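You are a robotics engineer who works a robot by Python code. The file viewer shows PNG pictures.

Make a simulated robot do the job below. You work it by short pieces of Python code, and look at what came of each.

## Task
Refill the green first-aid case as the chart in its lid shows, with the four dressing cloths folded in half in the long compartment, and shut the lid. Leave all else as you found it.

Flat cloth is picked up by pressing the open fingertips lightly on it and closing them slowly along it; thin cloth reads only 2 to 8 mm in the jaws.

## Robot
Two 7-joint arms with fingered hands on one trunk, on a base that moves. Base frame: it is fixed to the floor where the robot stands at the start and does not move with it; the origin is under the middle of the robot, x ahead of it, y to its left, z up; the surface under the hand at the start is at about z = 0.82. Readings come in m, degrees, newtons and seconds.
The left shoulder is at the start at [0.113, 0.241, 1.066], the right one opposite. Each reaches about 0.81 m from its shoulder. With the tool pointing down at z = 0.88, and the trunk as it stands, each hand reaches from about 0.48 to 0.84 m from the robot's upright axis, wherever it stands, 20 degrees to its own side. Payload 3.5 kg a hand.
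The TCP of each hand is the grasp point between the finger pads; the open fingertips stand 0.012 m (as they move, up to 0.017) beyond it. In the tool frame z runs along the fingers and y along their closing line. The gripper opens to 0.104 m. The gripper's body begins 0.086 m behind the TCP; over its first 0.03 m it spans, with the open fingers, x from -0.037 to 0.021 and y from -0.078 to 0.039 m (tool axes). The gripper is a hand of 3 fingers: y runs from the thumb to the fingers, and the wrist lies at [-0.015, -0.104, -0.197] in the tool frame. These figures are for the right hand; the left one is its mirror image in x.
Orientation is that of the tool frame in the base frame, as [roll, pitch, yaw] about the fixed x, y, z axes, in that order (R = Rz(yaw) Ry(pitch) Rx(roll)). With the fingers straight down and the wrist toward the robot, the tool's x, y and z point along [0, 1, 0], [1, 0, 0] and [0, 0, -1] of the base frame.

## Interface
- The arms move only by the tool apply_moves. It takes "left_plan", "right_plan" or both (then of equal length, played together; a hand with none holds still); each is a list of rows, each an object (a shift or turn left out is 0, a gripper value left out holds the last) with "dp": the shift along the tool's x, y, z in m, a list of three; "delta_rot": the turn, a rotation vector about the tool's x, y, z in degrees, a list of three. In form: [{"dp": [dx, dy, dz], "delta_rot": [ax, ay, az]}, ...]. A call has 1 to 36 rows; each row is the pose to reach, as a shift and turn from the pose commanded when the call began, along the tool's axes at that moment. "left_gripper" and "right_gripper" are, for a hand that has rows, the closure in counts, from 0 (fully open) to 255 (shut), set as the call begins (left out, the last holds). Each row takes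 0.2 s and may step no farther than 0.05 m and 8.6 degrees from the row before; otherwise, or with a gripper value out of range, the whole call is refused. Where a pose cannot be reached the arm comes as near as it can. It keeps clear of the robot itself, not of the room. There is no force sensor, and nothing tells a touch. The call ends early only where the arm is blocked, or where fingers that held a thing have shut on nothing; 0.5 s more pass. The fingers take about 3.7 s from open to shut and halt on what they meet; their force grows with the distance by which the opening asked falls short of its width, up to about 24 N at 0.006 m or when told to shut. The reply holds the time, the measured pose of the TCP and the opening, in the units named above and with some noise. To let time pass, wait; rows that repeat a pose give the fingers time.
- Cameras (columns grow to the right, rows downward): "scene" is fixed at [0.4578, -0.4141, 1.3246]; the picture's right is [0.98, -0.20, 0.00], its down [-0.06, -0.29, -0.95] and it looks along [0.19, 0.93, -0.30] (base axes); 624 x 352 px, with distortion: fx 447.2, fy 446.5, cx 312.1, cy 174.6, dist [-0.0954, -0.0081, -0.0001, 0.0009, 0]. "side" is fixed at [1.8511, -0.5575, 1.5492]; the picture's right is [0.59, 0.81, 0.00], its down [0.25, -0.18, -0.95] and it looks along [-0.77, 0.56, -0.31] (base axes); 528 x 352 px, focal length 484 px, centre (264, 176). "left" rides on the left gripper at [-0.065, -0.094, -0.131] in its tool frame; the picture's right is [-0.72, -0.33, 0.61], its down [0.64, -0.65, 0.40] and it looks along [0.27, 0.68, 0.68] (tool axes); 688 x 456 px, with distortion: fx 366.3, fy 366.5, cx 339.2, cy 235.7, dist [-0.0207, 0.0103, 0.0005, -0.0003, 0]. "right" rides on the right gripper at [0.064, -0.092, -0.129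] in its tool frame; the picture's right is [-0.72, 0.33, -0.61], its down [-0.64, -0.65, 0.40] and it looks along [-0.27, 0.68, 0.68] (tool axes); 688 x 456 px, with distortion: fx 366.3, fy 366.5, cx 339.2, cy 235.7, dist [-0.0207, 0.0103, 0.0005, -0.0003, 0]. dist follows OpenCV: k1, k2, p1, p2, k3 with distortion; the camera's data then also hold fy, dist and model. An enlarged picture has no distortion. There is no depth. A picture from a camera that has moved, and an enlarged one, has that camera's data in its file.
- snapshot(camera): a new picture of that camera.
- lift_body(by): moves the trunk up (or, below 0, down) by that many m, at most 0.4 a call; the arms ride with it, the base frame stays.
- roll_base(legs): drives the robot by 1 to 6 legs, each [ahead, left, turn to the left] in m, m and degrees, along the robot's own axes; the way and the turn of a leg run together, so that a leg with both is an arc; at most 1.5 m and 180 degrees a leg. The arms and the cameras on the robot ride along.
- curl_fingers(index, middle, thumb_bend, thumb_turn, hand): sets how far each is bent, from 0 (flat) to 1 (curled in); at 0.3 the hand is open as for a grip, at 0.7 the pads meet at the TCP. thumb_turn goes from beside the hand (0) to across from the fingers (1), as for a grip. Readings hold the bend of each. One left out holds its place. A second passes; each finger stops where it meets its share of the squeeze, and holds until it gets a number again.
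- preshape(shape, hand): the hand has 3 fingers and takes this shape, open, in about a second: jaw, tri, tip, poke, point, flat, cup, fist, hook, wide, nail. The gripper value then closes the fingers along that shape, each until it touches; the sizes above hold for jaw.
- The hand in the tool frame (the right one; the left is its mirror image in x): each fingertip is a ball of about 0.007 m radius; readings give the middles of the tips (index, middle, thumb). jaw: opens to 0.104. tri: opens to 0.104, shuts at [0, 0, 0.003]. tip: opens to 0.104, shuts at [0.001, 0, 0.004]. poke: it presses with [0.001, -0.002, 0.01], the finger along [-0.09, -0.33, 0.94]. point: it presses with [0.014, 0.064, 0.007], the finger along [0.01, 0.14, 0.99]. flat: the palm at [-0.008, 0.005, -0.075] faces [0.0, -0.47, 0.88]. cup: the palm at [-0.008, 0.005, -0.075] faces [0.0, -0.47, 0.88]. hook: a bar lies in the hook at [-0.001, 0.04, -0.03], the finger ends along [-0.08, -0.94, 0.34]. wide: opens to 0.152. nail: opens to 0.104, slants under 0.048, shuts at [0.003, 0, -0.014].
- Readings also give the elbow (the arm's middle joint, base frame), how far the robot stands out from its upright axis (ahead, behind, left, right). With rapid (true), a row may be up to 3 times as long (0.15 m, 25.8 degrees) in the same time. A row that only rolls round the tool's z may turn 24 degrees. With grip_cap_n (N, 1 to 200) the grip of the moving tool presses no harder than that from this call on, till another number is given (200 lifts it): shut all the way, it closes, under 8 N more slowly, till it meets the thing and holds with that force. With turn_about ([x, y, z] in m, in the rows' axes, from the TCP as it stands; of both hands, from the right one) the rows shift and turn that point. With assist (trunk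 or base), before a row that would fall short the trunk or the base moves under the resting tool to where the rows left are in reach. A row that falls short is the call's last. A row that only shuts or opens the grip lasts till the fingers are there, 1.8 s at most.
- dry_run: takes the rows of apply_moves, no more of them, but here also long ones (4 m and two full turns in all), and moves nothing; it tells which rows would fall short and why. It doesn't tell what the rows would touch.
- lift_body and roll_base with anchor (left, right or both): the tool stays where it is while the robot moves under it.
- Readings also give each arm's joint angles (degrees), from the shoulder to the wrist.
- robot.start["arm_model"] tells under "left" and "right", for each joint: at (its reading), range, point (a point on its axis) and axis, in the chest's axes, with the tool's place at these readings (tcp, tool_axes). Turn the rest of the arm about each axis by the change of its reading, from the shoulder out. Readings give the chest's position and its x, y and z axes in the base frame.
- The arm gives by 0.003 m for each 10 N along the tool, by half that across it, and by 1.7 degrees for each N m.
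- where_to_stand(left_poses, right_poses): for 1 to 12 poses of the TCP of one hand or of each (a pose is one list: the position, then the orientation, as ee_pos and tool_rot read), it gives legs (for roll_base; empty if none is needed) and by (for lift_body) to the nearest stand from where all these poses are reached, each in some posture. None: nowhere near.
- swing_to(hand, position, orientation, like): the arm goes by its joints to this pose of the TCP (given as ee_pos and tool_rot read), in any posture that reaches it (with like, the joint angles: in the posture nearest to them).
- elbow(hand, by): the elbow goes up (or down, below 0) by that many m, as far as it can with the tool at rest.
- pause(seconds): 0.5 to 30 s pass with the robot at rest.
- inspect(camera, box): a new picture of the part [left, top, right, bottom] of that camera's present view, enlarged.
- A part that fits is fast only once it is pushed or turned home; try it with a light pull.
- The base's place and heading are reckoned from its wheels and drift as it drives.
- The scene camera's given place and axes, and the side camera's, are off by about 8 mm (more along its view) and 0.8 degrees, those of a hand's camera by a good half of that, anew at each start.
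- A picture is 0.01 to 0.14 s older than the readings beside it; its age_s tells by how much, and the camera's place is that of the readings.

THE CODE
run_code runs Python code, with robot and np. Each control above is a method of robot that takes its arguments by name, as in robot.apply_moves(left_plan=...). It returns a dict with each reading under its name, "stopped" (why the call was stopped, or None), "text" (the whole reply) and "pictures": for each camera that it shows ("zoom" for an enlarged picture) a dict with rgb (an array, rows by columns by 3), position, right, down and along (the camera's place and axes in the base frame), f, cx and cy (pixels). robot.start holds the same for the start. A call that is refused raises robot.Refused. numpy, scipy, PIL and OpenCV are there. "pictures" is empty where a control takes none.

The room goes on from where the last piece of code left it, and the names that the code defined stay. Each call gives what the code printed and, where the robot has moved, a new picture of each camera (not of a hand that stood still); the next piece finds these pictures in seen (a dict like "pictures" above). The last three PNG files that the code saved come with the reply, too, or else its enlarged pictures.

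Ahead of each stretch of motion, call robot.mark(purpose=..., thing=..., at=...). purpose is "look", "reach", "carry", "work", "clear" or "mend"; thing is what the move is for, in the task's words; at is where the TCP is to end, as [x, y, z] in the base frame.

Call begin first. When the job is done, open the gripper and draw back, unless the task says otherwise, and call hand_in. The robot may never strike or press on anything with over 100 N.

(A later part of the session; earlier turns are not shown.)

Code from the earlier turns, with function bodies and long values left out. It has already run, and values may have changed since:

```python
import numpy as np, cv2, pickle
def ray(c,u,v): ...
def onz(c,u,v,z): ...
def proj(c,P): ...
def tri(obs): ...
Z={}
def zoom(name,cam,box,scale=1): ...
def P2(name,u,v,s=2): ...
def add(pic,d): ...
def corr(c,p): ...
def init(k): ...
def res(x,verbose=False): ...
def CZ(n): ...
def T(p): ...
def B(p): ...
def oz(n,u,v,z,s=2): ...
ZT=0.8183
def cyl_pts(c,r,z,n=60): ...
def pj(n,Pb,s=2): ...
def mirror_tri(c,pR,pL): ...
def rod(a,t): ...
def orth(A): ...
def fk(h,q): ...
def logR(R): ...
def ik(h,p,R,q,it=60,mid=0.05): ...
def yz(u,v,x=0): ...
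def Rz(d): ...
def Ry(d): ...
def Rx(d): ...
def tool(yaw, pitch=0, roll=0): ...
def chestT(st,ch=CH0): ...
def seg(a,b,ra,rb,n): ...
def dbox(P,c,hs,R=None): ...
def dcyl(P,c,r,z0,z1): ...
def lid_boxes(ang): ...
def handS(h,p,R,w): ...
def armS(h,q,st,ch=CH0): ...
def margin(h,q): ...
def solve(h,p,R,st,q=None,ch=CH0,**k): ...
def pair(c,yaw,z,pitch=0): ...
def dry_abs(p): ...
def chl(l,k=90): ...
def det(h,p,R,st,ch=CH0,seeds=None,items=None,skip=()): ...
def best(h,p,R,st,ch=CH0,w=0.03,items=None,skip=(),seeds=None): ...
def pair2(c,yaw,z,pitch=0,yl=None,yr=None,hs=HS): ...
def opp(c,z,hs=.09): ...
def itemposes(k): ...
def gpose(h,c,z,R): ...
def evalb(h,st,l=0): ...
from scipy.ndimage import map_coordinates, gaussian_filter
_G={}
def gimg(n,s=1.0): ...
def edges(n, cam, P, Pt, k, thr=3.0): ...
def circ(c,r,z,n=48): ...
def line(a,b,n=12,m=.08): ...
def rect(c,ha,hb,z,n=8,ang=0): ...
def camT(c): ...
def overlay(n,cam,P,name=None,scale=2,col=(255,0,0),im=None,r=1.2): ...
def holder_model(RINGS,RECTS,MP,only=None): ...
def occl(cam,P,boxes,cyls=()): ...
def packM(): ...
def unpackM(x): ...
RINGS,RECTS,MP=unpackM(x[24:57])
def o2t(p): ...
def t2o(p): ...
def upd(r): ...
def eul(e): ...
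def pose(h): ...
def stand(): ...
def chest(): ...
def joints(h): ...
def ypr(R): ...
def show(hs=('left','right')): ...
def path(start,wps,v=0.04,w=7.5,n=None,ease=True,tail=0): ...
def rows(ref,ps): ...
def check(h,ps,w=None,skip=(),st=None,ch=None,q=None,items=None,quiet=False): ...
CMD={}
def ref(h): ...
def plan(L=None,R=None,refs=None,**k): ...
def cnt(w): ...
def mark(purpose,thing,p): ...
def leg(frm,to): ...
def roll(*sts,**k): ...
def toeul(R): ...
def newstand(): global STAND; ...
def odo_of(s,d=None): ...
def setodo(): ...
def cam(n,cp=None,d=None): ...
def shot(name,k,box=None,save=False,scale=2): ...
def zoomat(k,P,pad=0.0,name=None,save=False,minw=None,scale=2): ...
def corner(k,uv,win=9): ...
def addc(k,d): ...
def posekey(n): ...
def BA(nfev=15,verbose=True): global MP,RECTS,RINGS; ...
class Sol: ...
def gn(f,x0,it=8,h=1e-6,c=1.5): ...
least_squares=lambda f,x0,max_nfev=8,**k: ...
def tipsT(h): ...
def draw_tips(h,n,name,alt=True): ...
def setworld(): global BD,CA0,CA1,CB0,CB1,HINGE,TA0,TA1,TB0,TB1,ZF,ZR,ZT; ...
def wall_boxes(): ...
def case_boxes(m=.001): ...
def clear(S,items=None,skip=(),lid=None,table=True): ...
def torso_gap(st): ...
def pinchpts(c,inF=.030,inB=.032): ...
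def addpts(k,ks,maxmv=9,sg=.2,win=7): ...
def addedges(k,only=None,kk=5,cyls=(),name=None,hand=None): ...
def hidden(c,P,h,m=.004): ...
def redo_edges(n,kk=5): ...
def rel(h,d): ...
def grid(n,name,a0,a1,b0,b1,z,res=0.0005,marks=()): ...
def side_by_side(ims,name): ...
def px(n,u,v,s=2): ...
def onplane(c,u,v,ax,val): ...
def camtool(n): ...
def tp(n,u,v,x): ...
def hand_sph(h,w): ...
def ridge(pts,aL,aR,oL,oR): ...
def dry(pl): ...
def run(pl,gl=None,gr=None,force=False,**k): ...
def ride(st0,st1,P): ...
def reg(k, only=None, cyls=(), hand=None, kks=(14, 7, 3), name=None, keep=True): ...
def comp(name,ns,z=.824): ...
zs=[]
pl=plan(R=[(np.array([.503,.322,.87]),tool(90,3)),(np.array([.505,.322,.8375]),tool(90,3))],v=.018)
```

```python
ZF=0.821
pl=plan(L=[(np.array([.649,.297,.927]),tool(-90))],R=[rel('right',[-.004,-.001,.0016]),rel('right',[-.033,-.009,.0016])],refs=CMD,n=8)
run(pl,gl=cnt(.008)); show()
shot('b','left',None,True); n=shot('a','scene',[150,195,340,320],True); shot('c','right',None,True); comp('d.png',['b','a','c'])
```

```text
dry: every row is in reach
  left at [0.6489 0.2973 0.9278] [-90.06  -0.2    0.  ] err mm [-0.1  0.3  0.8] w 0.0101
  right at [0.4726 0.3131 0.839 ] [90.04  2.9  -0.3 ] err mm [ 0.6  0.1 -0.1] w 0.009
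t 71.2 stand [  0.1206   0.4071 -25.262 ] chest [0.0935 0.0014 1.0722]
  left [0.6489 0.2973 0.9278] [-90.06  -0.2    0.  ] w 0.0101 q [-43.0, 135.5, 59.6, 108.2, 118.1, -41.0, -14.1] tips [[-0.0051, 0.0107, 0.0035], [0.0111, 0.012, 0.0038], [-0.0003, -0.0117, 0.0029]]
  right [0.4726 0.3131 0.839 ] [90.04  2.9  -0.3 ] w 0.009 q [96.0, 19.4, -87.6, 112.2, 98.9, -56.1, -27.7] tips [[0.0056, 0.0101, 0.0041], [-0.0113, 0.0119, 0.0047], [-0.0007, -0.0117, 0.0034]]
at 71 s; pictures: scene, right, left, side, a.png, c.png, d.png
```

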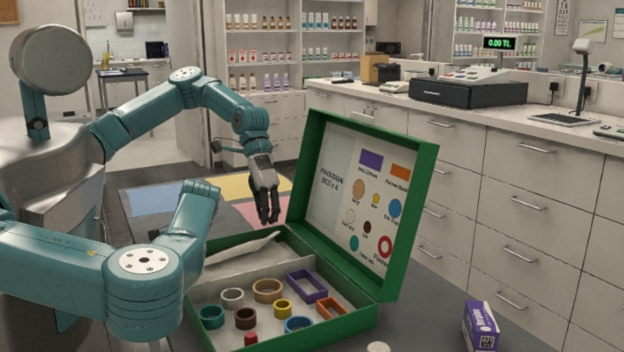

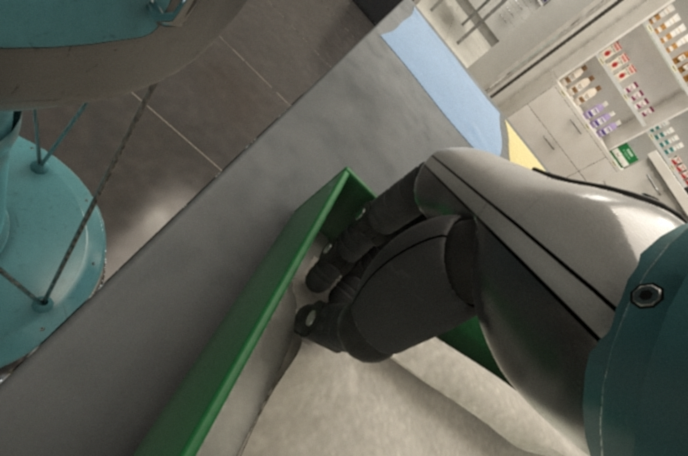

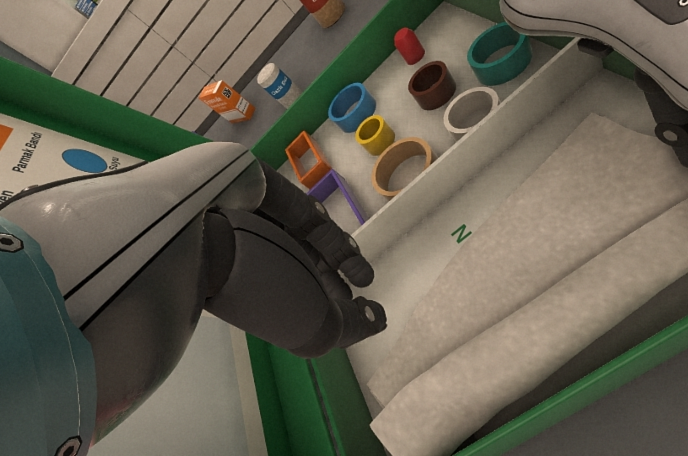

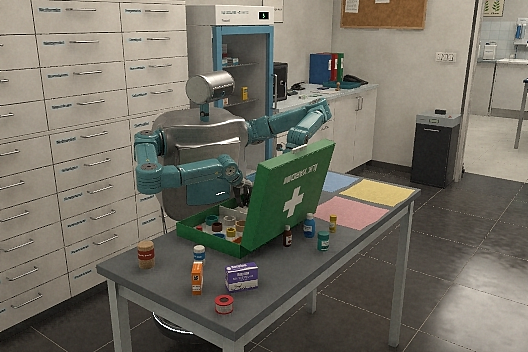

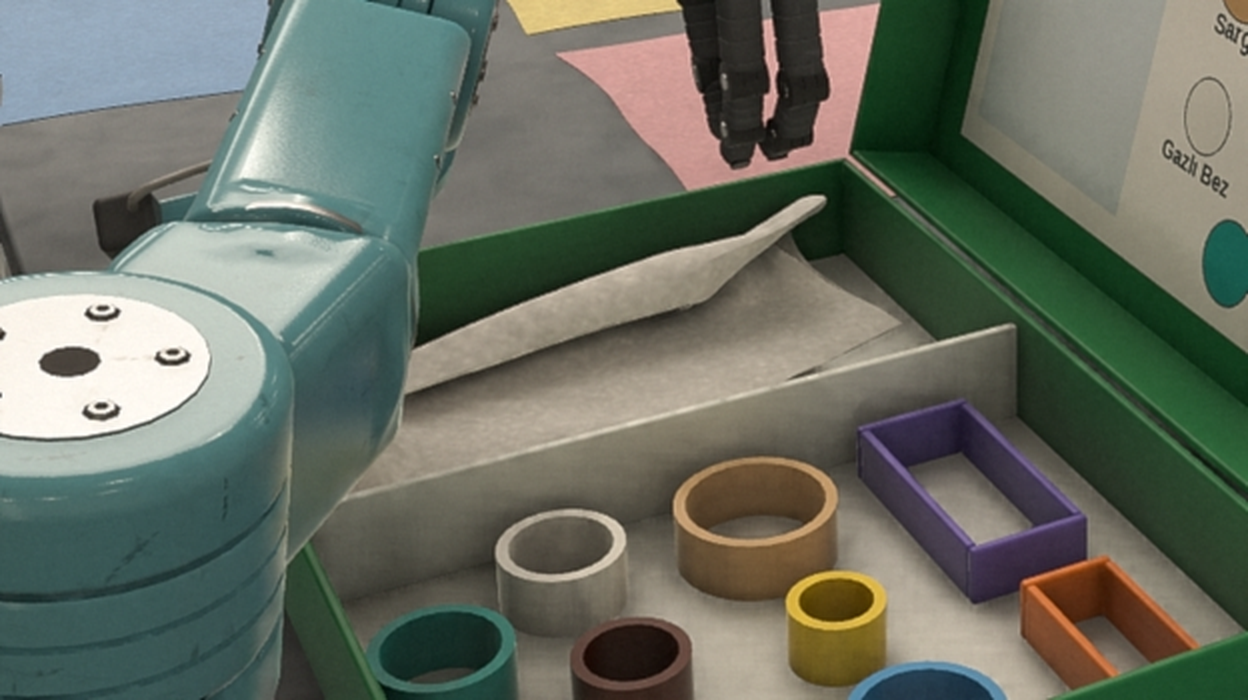

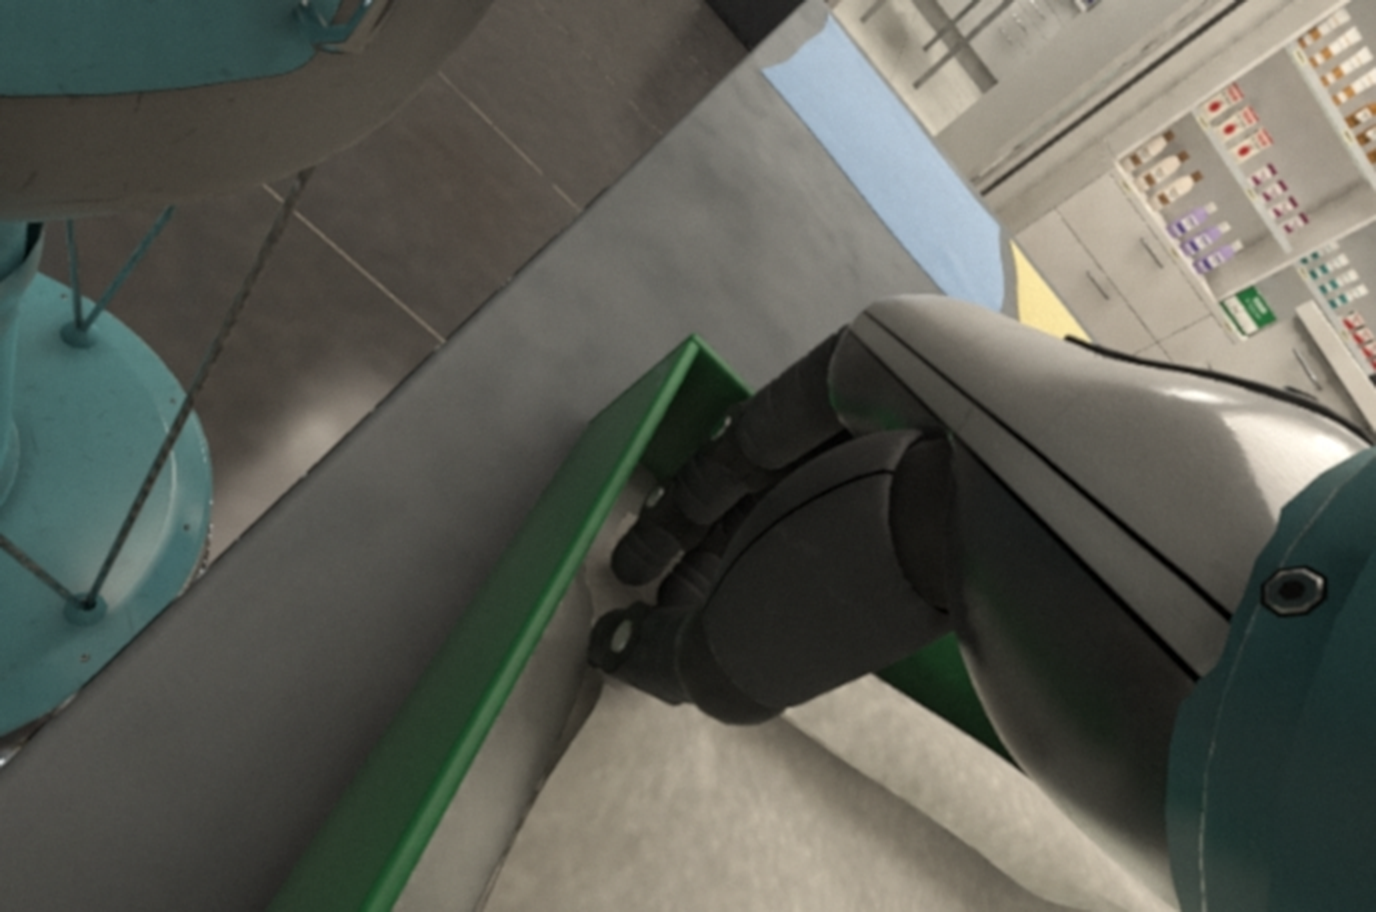

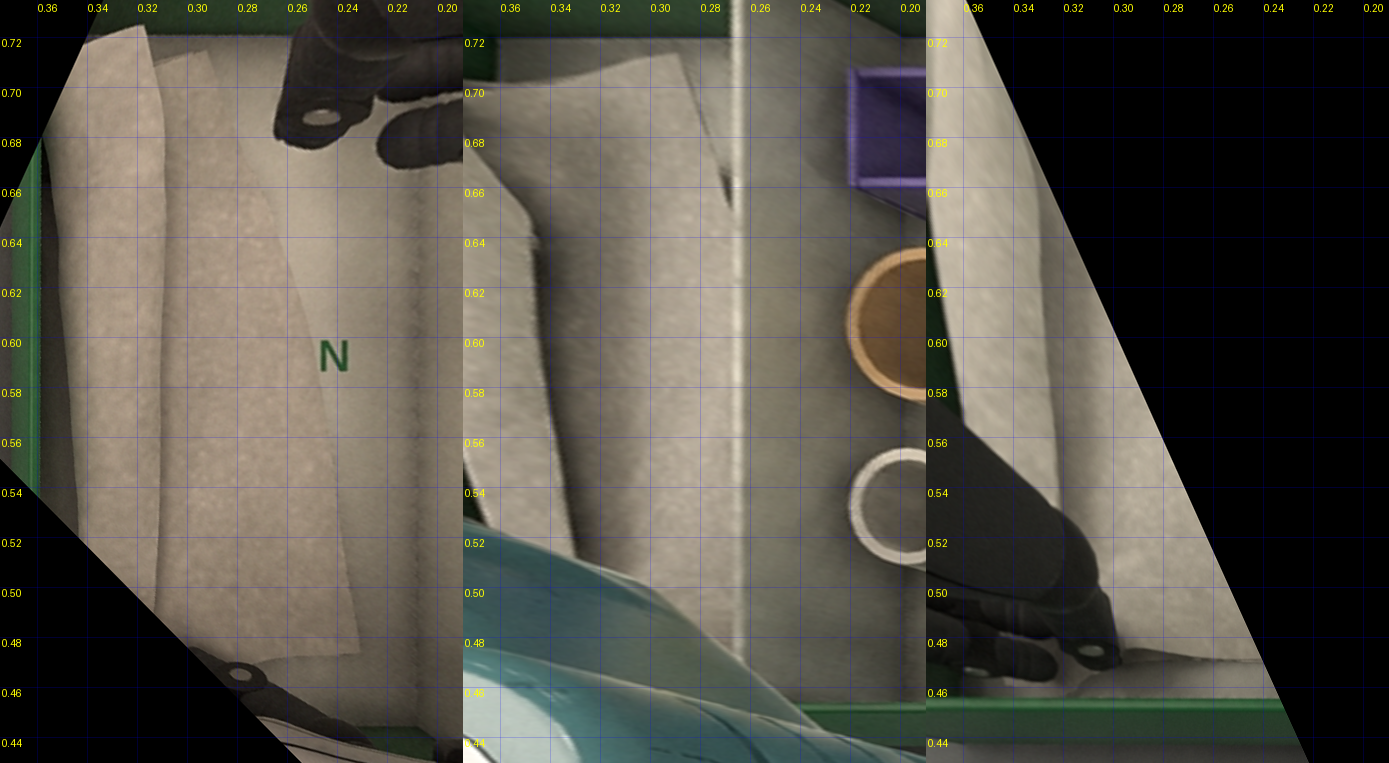

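```python
shot('b','left',[340,230,688,456],True); shot('a','scene',[195,220,305,282],True); shot('c','left',[440,90,688,300],True)
```

```text
at 71 s; pictures: b.png, a.png, c.png
```

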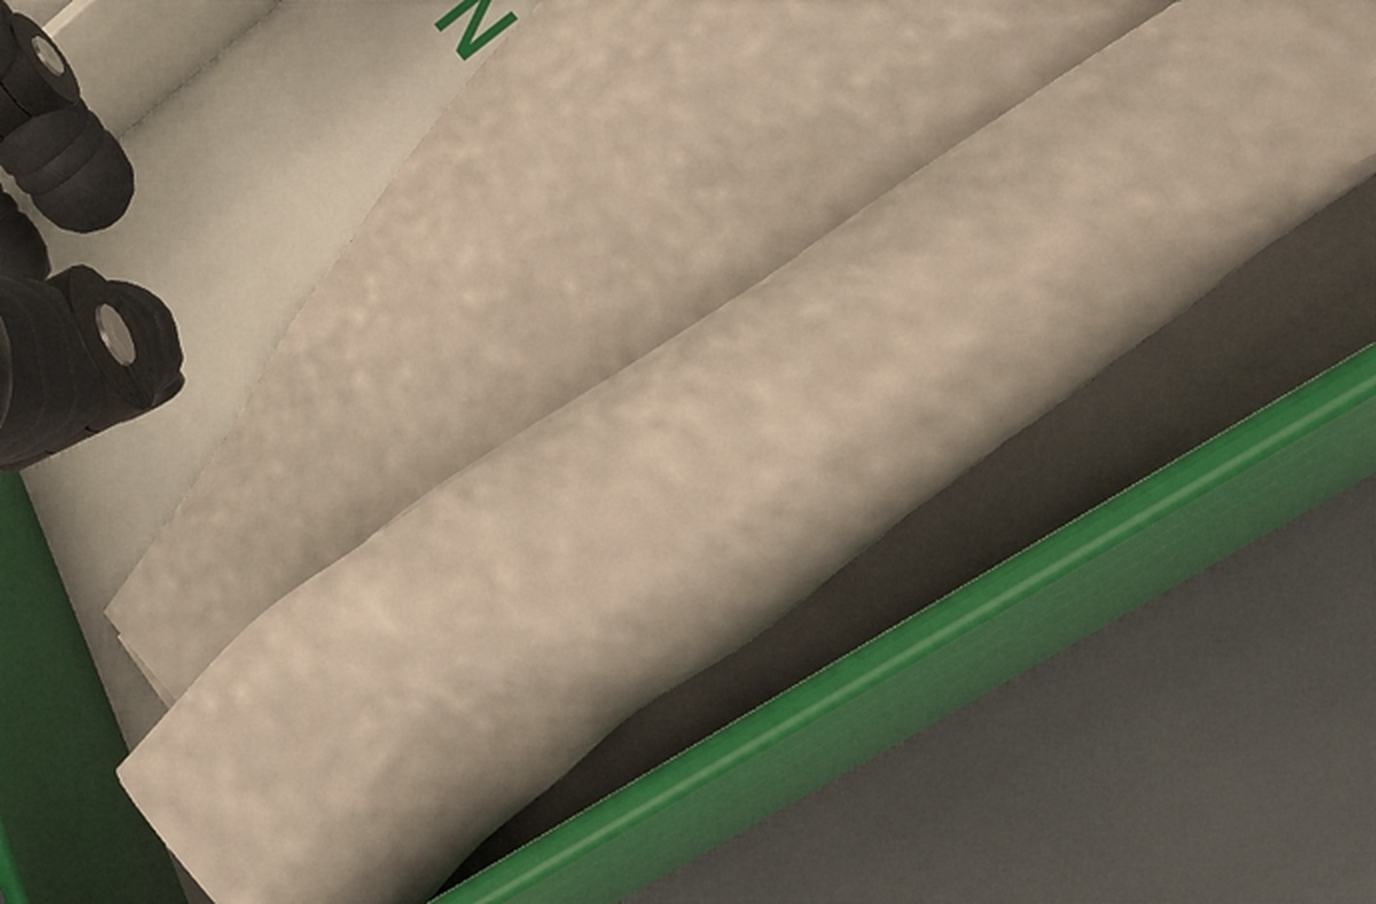

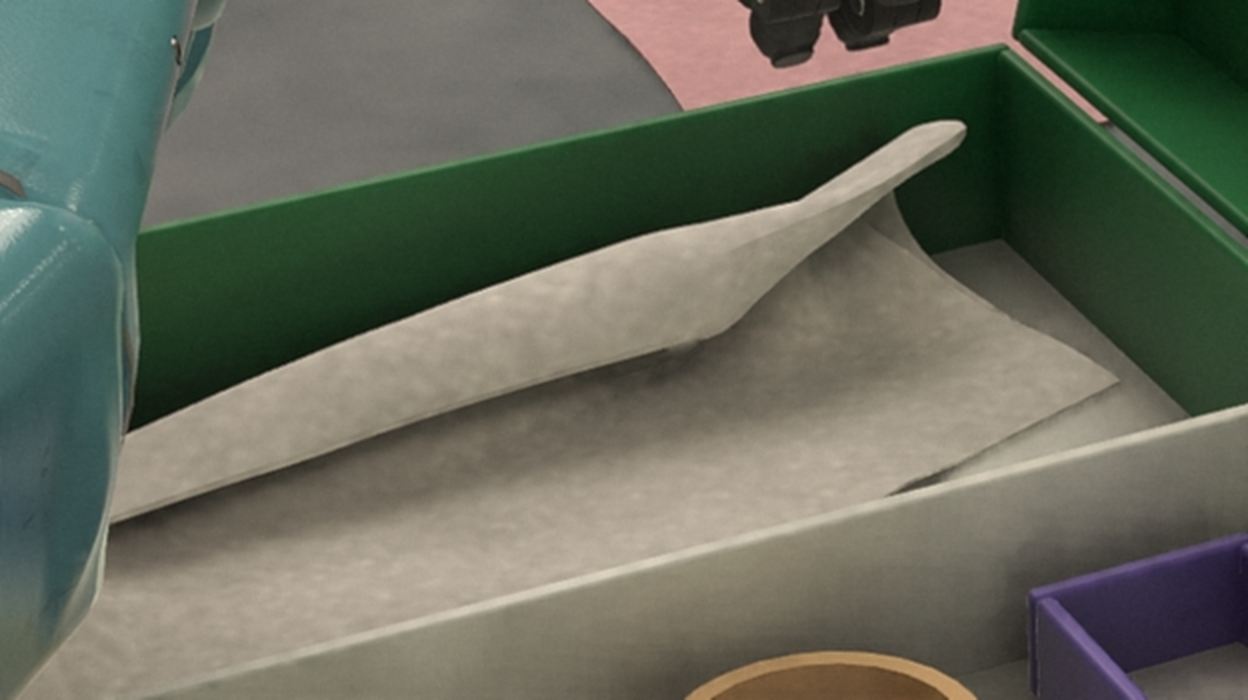

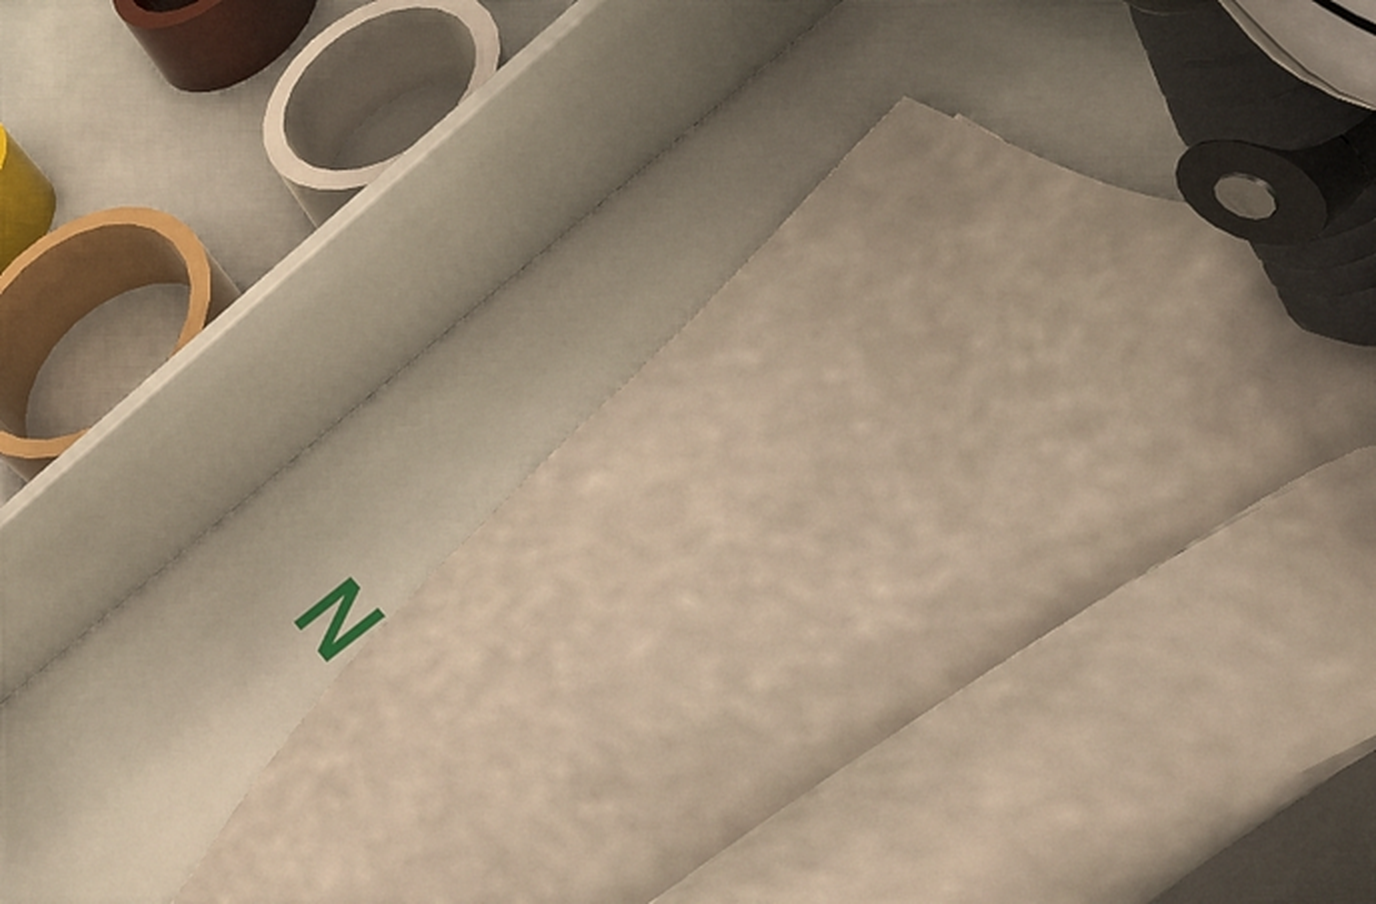

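```python
print('fold far corner',tri([px('b',118,771),px('a',965,128)]),'free far corner',tri([px('b',105,611),px('a',1118,379)]))
for uv in((725,330),(400,430),(150,510)):
    o,d=ray(*px('a',*uv)); print(uv,[ (o+d*(z-o[2])/d[2]).round(3) for z in(.83,.84,.85)])
for uv in((270,610),(450,480),(800,255)): print('L',uv,[onz(*px('b',*uv),z).round(3) for z in(.83,.84,.85)])
for yaw in(-60,-45,-30):
    pl=plan(L=[(np.array([.675,.295,.88]),tool(yaw)),(np.array([.678,.297,.838]),tool(yaw)),(np.array([.678,.245,.838]),tool(yaw))],v=.02)
    check('left',pl['left'][1],skip=('table',)); dry(pl)
```

```text
fold far corner (array([0.6995, 0.3325, 0.867 ]), [0.0002, 0.0002]) free far corner (array([0.7152, 0.2923, 0.8224]), [0.0002, 0.0002])
(725, 330) [array([0.646, 0.338, 0.83 ]), array([0.639, 0.32 , 0.84 ]), array([0.632, 0.302, 0.85 ])]
(400, 430) [array([0.572, 0.329, 0.83 ]), array([0.566, 0.311, 0.84 ]), array([0.561, 0.293, 0.85 ])]
(150, 510) [array([0.518, 0.321, 0.83 ]), array([0.514, 0.303, 0.84 ]), array([0.51 , 0.285, 0.85 ])]
L (270, 610) [array([0.682, 0.312, 0.83 ]), array([0.678, 0.316, 0.84 ]), array([0.674, 0.32 , 0.85 ])]
L (450, 480) [array([0.643, 0.312, 0.83 ]), array([0.641, 0.315, 0.84 ]), array([0.638, 0.319, 0.85 ])]
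L (800, 255) [array([0.579, 0.314, 0.83 ]), array([0.579, 0.317, 0.84 ]), array([0.579, 0.321, 0.85 ])]
  left: n=11 ikerr=0.0000 margin=(1, 8) hand=(0.0023, 'case', 10) arm=(0.0839, 'lid', 8) self=(0.066, 10) qend=[-57. 146.  60. 107.  70. -39.  51.]
  dry: every row is in reach
  left: n=13 ikerr=0.0028 margin=(1, 5) hand=(0.0047, 'case', 12) arm=(0.0908, 'lid', 0) self=(0.066, 11) qend=[-62. 146.  67. 109.  59. -54.  70.]
  dry: every row is in reach
  left: n=15 ikerr=0.1144 margin=(1, 5) hand=(0.004, 'case', 11) arm=(0.0914, 'lid', 0) self=(0.066, 7) qend=[-65. 146.  86. 110.  52. -76.  79.]
  dry: left hand would fall short: row 14, 15 (row 14: joint 1, 2 at its end (1 is at the shoulder); short by 0.006 m and 0.0 degrees; another posture of the arm reaches the last pose; with assist the robot looks for a place from which the rows are in reach)
at 71 s; pictures: scene, side
```

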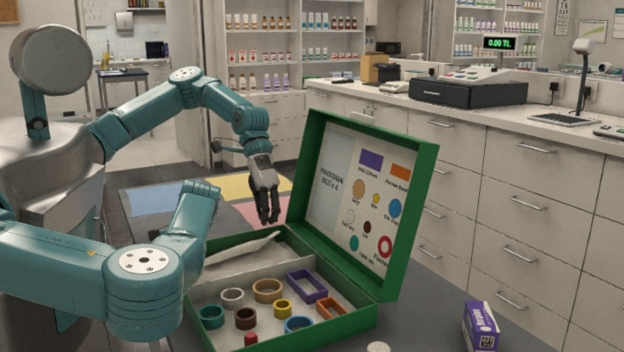

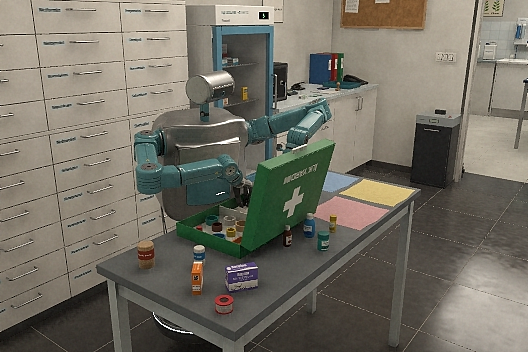

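```python
mark('mend','white dressing cloth',[.653,.24,.838])
pl=plan(L=[(np.array([.662,.283,.872]),tool(-55)),(np.array([.665,.288,.8365]),tool(-52))],v=.018)
check('left',pl['left'][1],skip=('table',)); run(pl); show(['left'])
pl=plan(L=[rel('left',[-.004,-.025,0]),rel('left',[-.011,-.049,0])],R=[rel('right',[0,-.002,-.001]),rel('right',[0,-.005,-.001])],refs=CMD,n=8)
check('left',pl['left'][1],skip=('table',)); run(pl)
shot('b','left',None,True); n=shot('a','scene',[150,195,340,320],True); shot('c','right',None,True); comp('d.png',['b','a','c'])
```

```text
left: n=9 ikerr=0.0000 margin=(2, 3) hand=(0.0196, 'case', 8) arm=(0.0902, 'lid', 0) self=(0.067, 5) qend=[-46. 144.  48. 117.  59. -38.  72.]
  dry: every row is in reach
  left at [0.6655 0.2873 0.8363] [-51.66   0.2   -0.1 ] err mm [ 0.5 -0.7 -0.2] w 0.0106
t 73.7 stand [  0.1206   0.4071 -25.262 ] chest [0.0937 0.0013 1.0716]
  left [0.6655 0.2873 0.8363] [-51.66   0.2   -0.1 ] w 0.0106 q [-50.2, 141.8, 52.8, 117.4, 59.3, -41.4, 69.4] tips [[-0.0067, 0.0096, 0.0033], [0.0114, 0.0093, 0.0032], [0.0004, -0.0101, 0.0015]]
  left: n=8 ikerr=0.0030 margin=(1, 3) hand=(-0.0029, 'case', 7) arm=(0.1097, 'lid', 0) self=(0.066, 3) qend=[-61. 146.  67. 112.  60. -51.  66.]
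  dry: every row is in reach
  left at [0.6542 0.2393 0.8371] [-51.86   0.2   -0.2 ] err mm [0.2 0.3 0.6] w 0.0085
  right at [0.4725 0.3085 0.8385] [90.04  2.9  -0.2 ] err mm [0.5 0.5 0.4] w 0.009
at 76 s; pictures: scene, right, left, side, a.png, c.png, d.png
```

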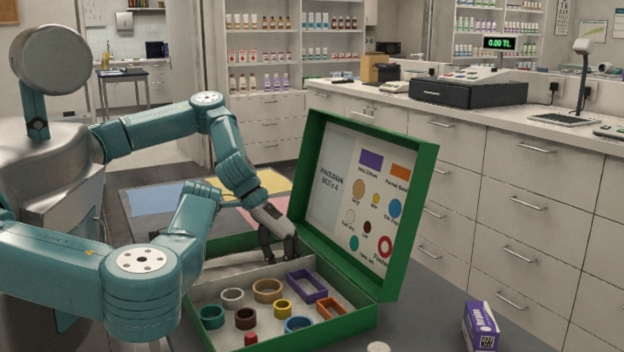

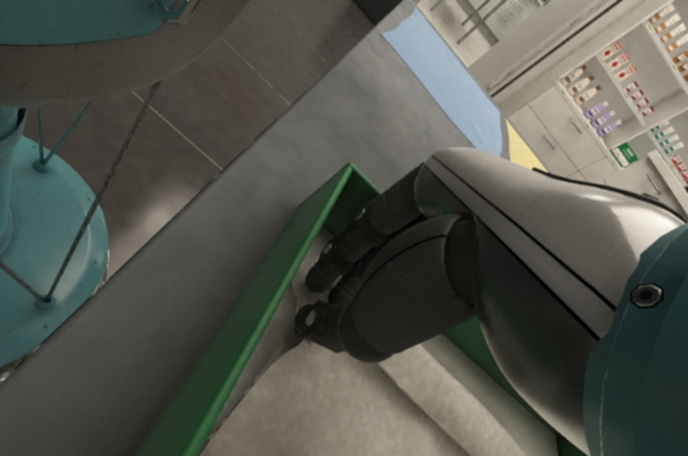

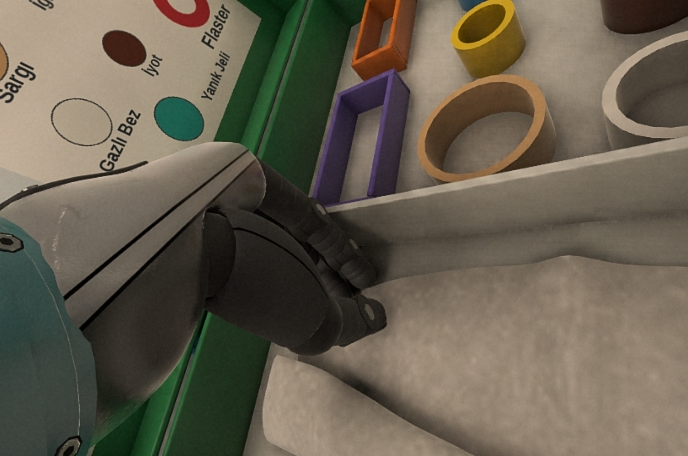

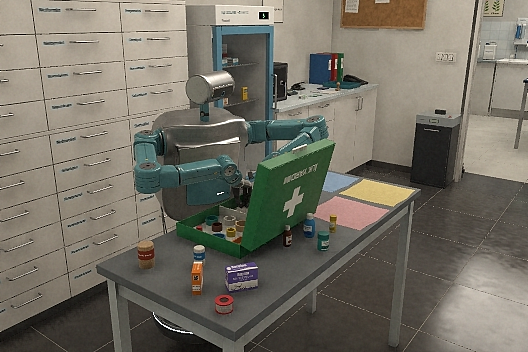

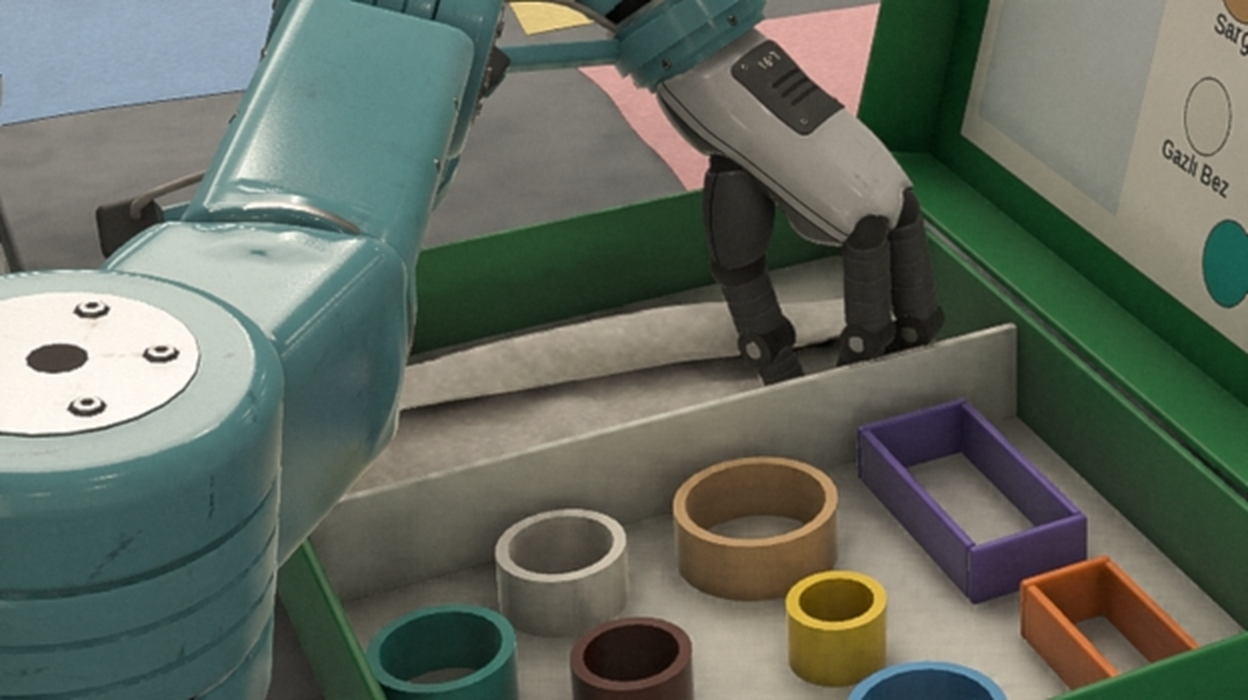

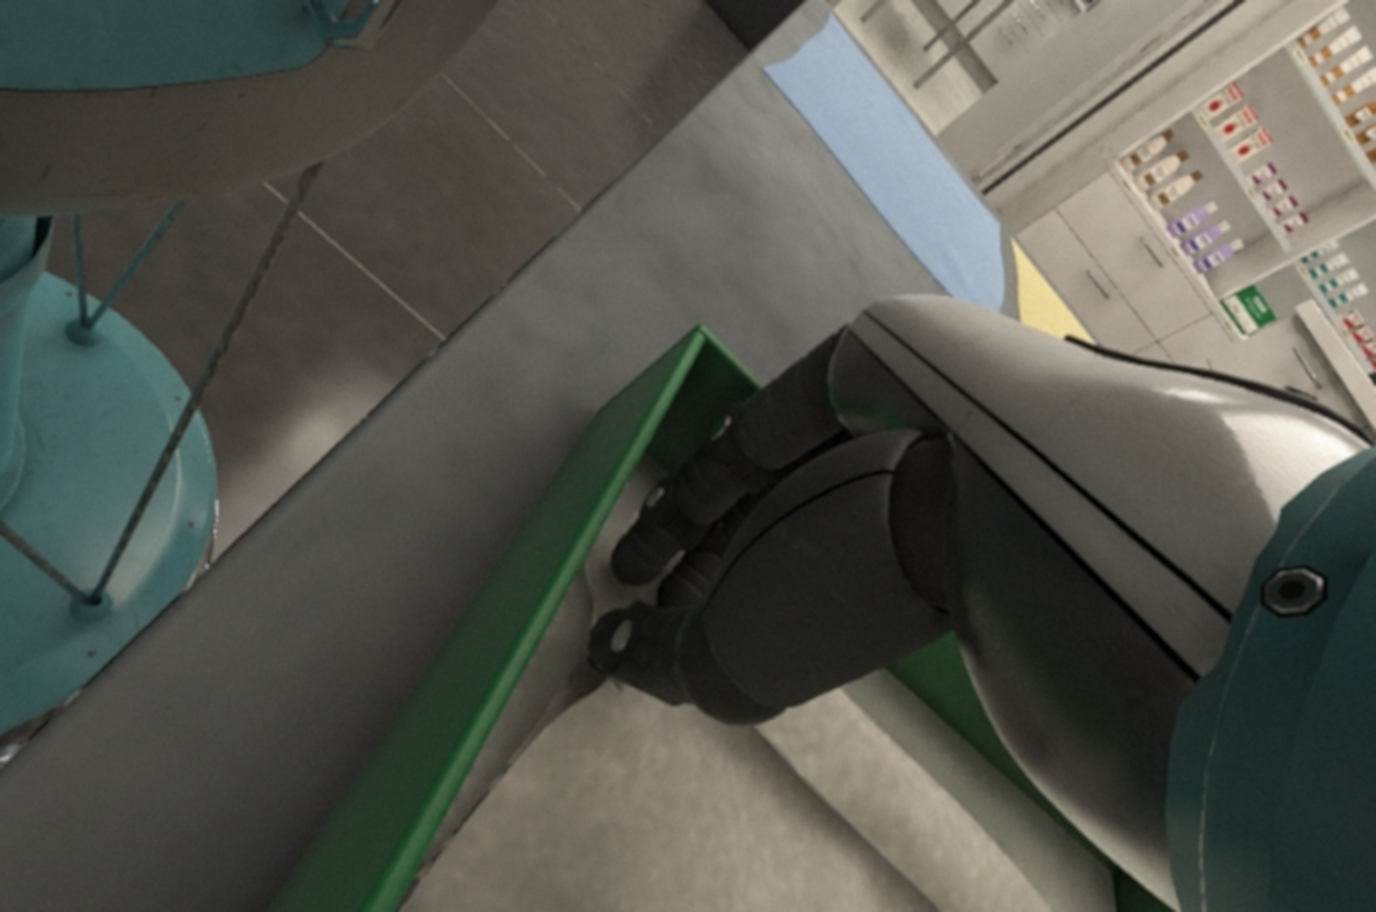

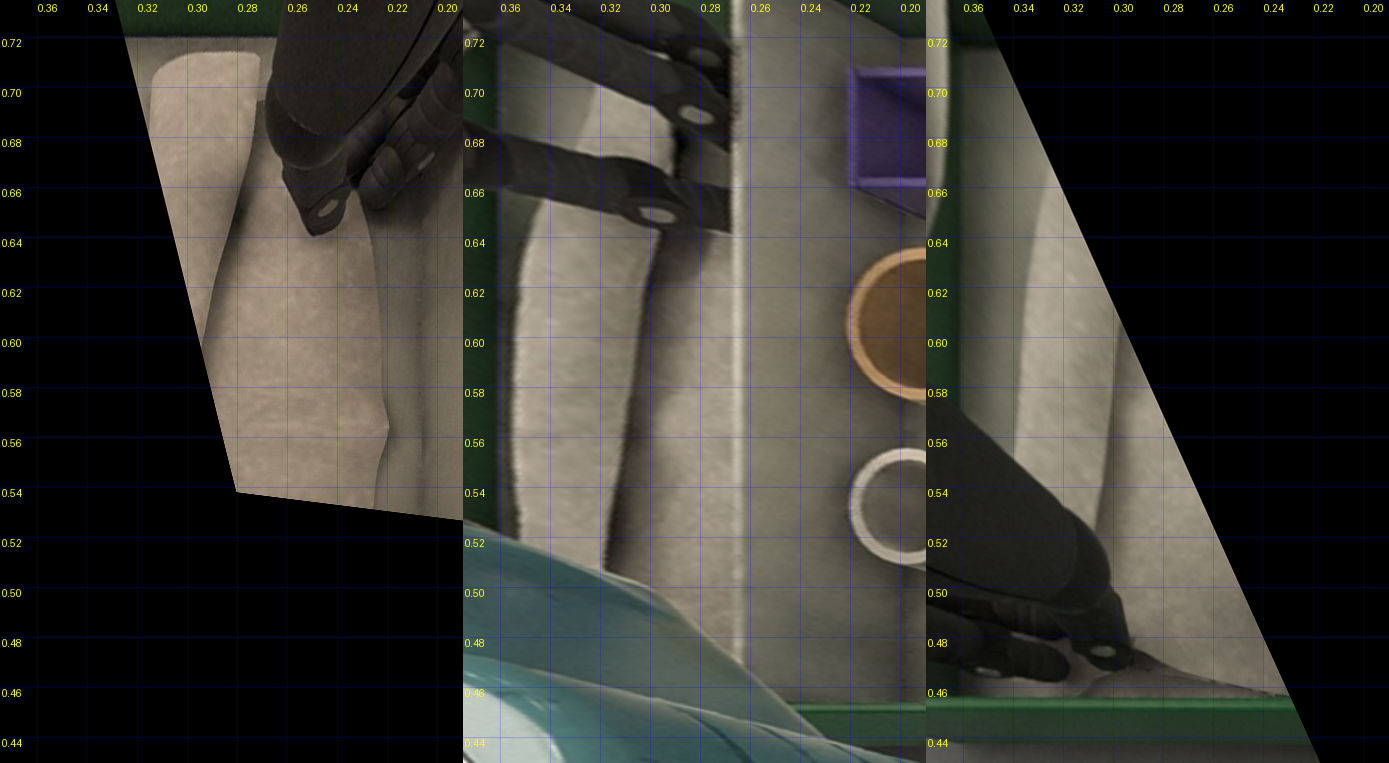

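```python
mark('mend','white dressing cloth',[.67,.295,.837])
pl=plan(L=[(np.array([.656,.243,.850]),tool(-62)),(np.array([.668,.254,.850]),tool(-88,-2)),(np.array([.669,.255,.8362]),tool(-90,-2))],v=.012)
check('left',pl['left'][1],skip=('table',)); run(pl); show(['left']); print(tipsT('left'))
shot('b','left',None,True); n=shot('a','scene',[200,215,330,290],True)
```

```text
left: n=8 ikerr=0.0000 margin=(1, 0) hand=(0.0015, 'case', 0) arm=(0.0411, 'lid', 7) self=(0.067, 0) qend=[-61. 144.  64.  98. 107. -37. -12.]
  dry: every row is in reach
  left at [0.6697 0.2542 0.8375] [-89.96  -1.5    0.2 ] err mm [ 0.7 -0.8  1.3] w 0.0064
t 77.9 stand [  0.1206   0.4072 -25.262 ] chest [0.093  0.0013 1.072 ]
  left [0.6697 0.2542 0.8375] [-89.96  -1.5    0.2 ] w 0.0064 q [-62.5, 143.1, 67.1, 97.8, 104.7, -38.6, -11.1] tips [[-0.0071, 0.0109, 0.0041], [0.0121, 0.0098, 0.0038], [-0.0001, -0.0114, 0.0034]]
[[0.6626 0.2434 0.8331]
 [0.6818 0.2445 0.8335]
 [0.6696 0.2657 0.8344]]
at 78 s; pictures: scene, left, side, b.png, a.png
```

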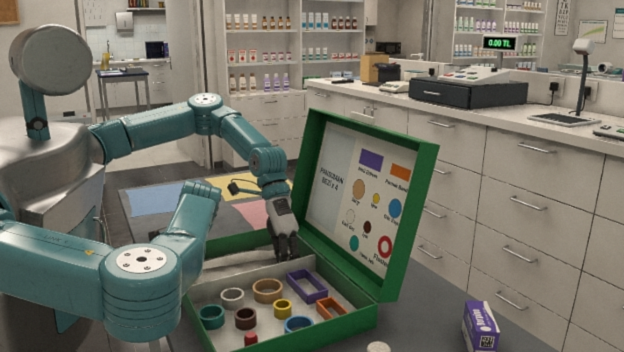

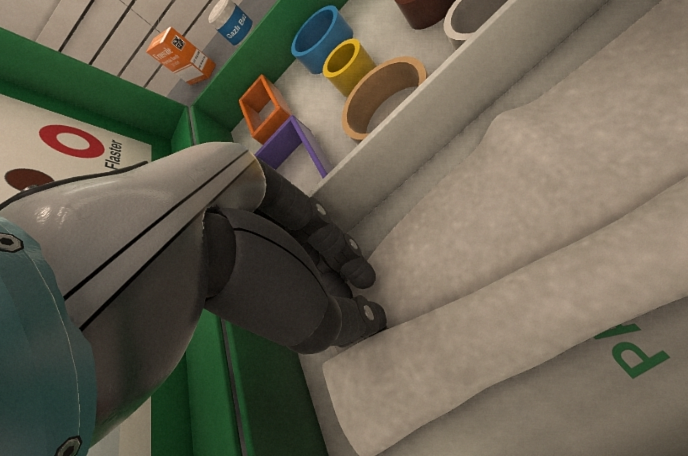

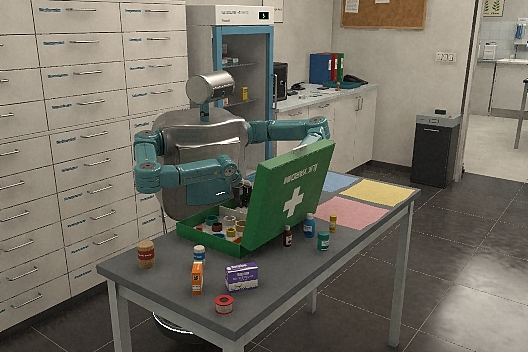

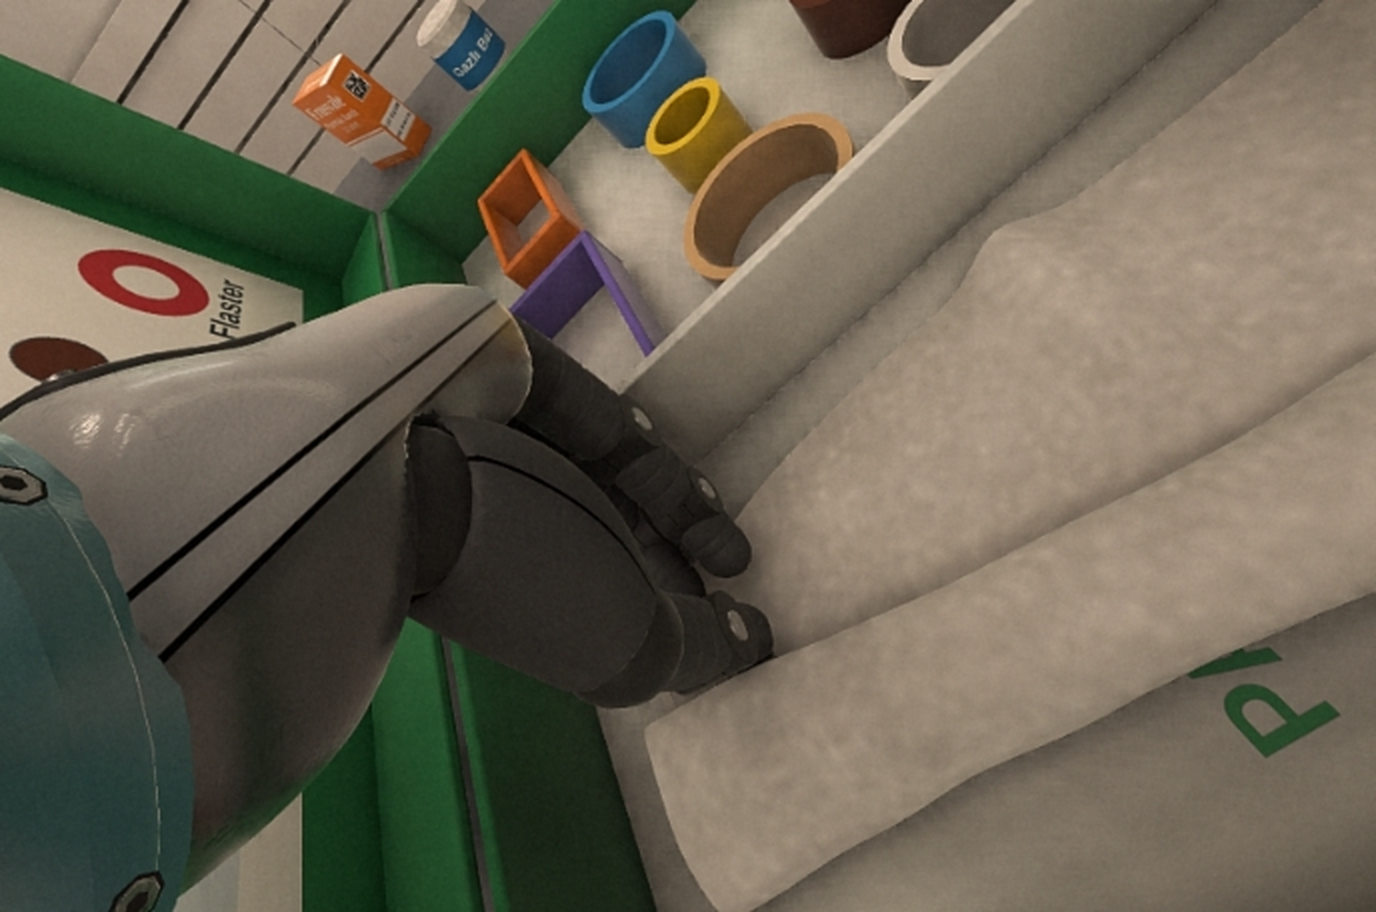

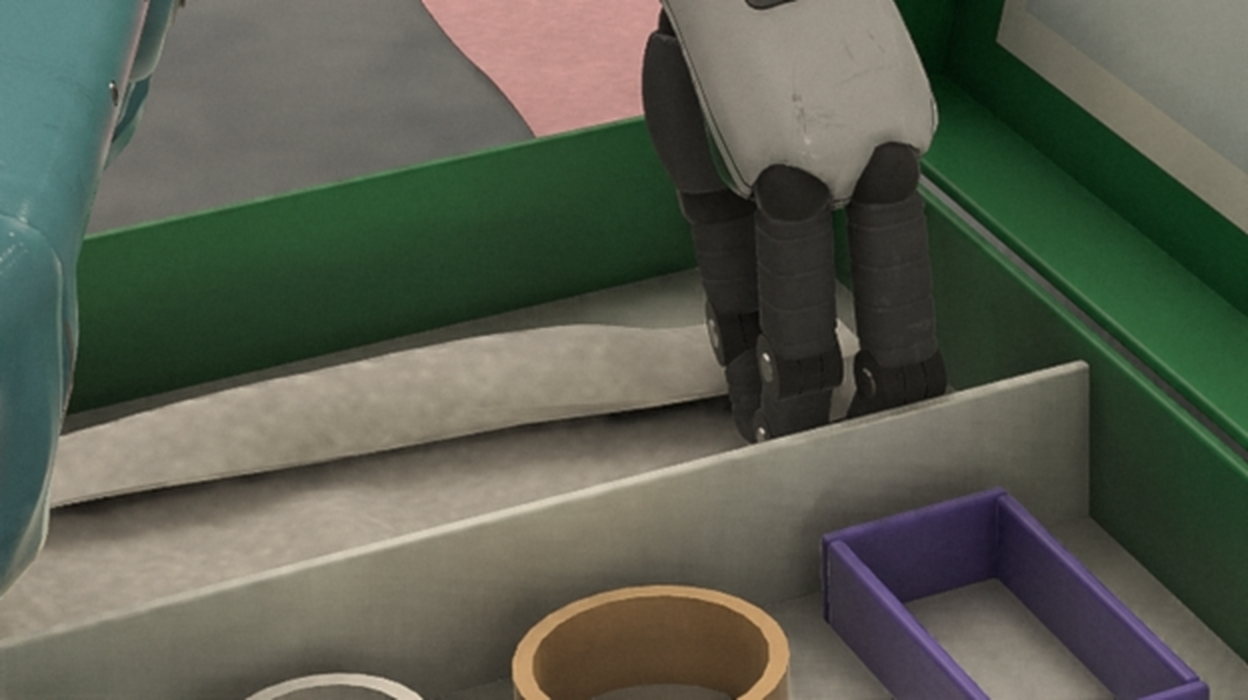

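```python
pl=plan(L=[rel('left',[0,.0385,0])],refs=CMD,n=14,ease=False,tail=1)
run(pl,gl=cnt(.084)); show(['left']); print(tipsT('left'))
shot('b','left',None,True); n=shot('a','scene',[170,205,330,295],True); shot('c','right',None,True); comp('d.png',['b','a','c'])
```

```text
dry: every row is in reach
  left at [0.6692 0.2917 0.8374] [-90.06  -1.5    0.4 ] err mm [ 0.2 -1.8  1.2] w 0.0819
t 81.2 stand [  0.1206   0.4071 -25.262 ] chest [0.0931 0.0012 1.0727]
  left [0.6692 0.2917 0.8374] [-90.06  -1.5    0.4 ] w 0.0819 q [-59.1, 137.0, 62.8, 103.3, 106.1, -36.9, -13.9] tips [[-0.006, 0.0482, 0.0045], [0.011, 0.0498, 0.0045], [-0.0011, -0.0497, 0.0036]]
[[0.6632 0.2436 0.8316]
 [0.6802 0.242  0.8317]
 [0.6682 0.3415 0.8351]]
at 81 s; pictures: scene, left, side, a.png, c.png, d.png
```

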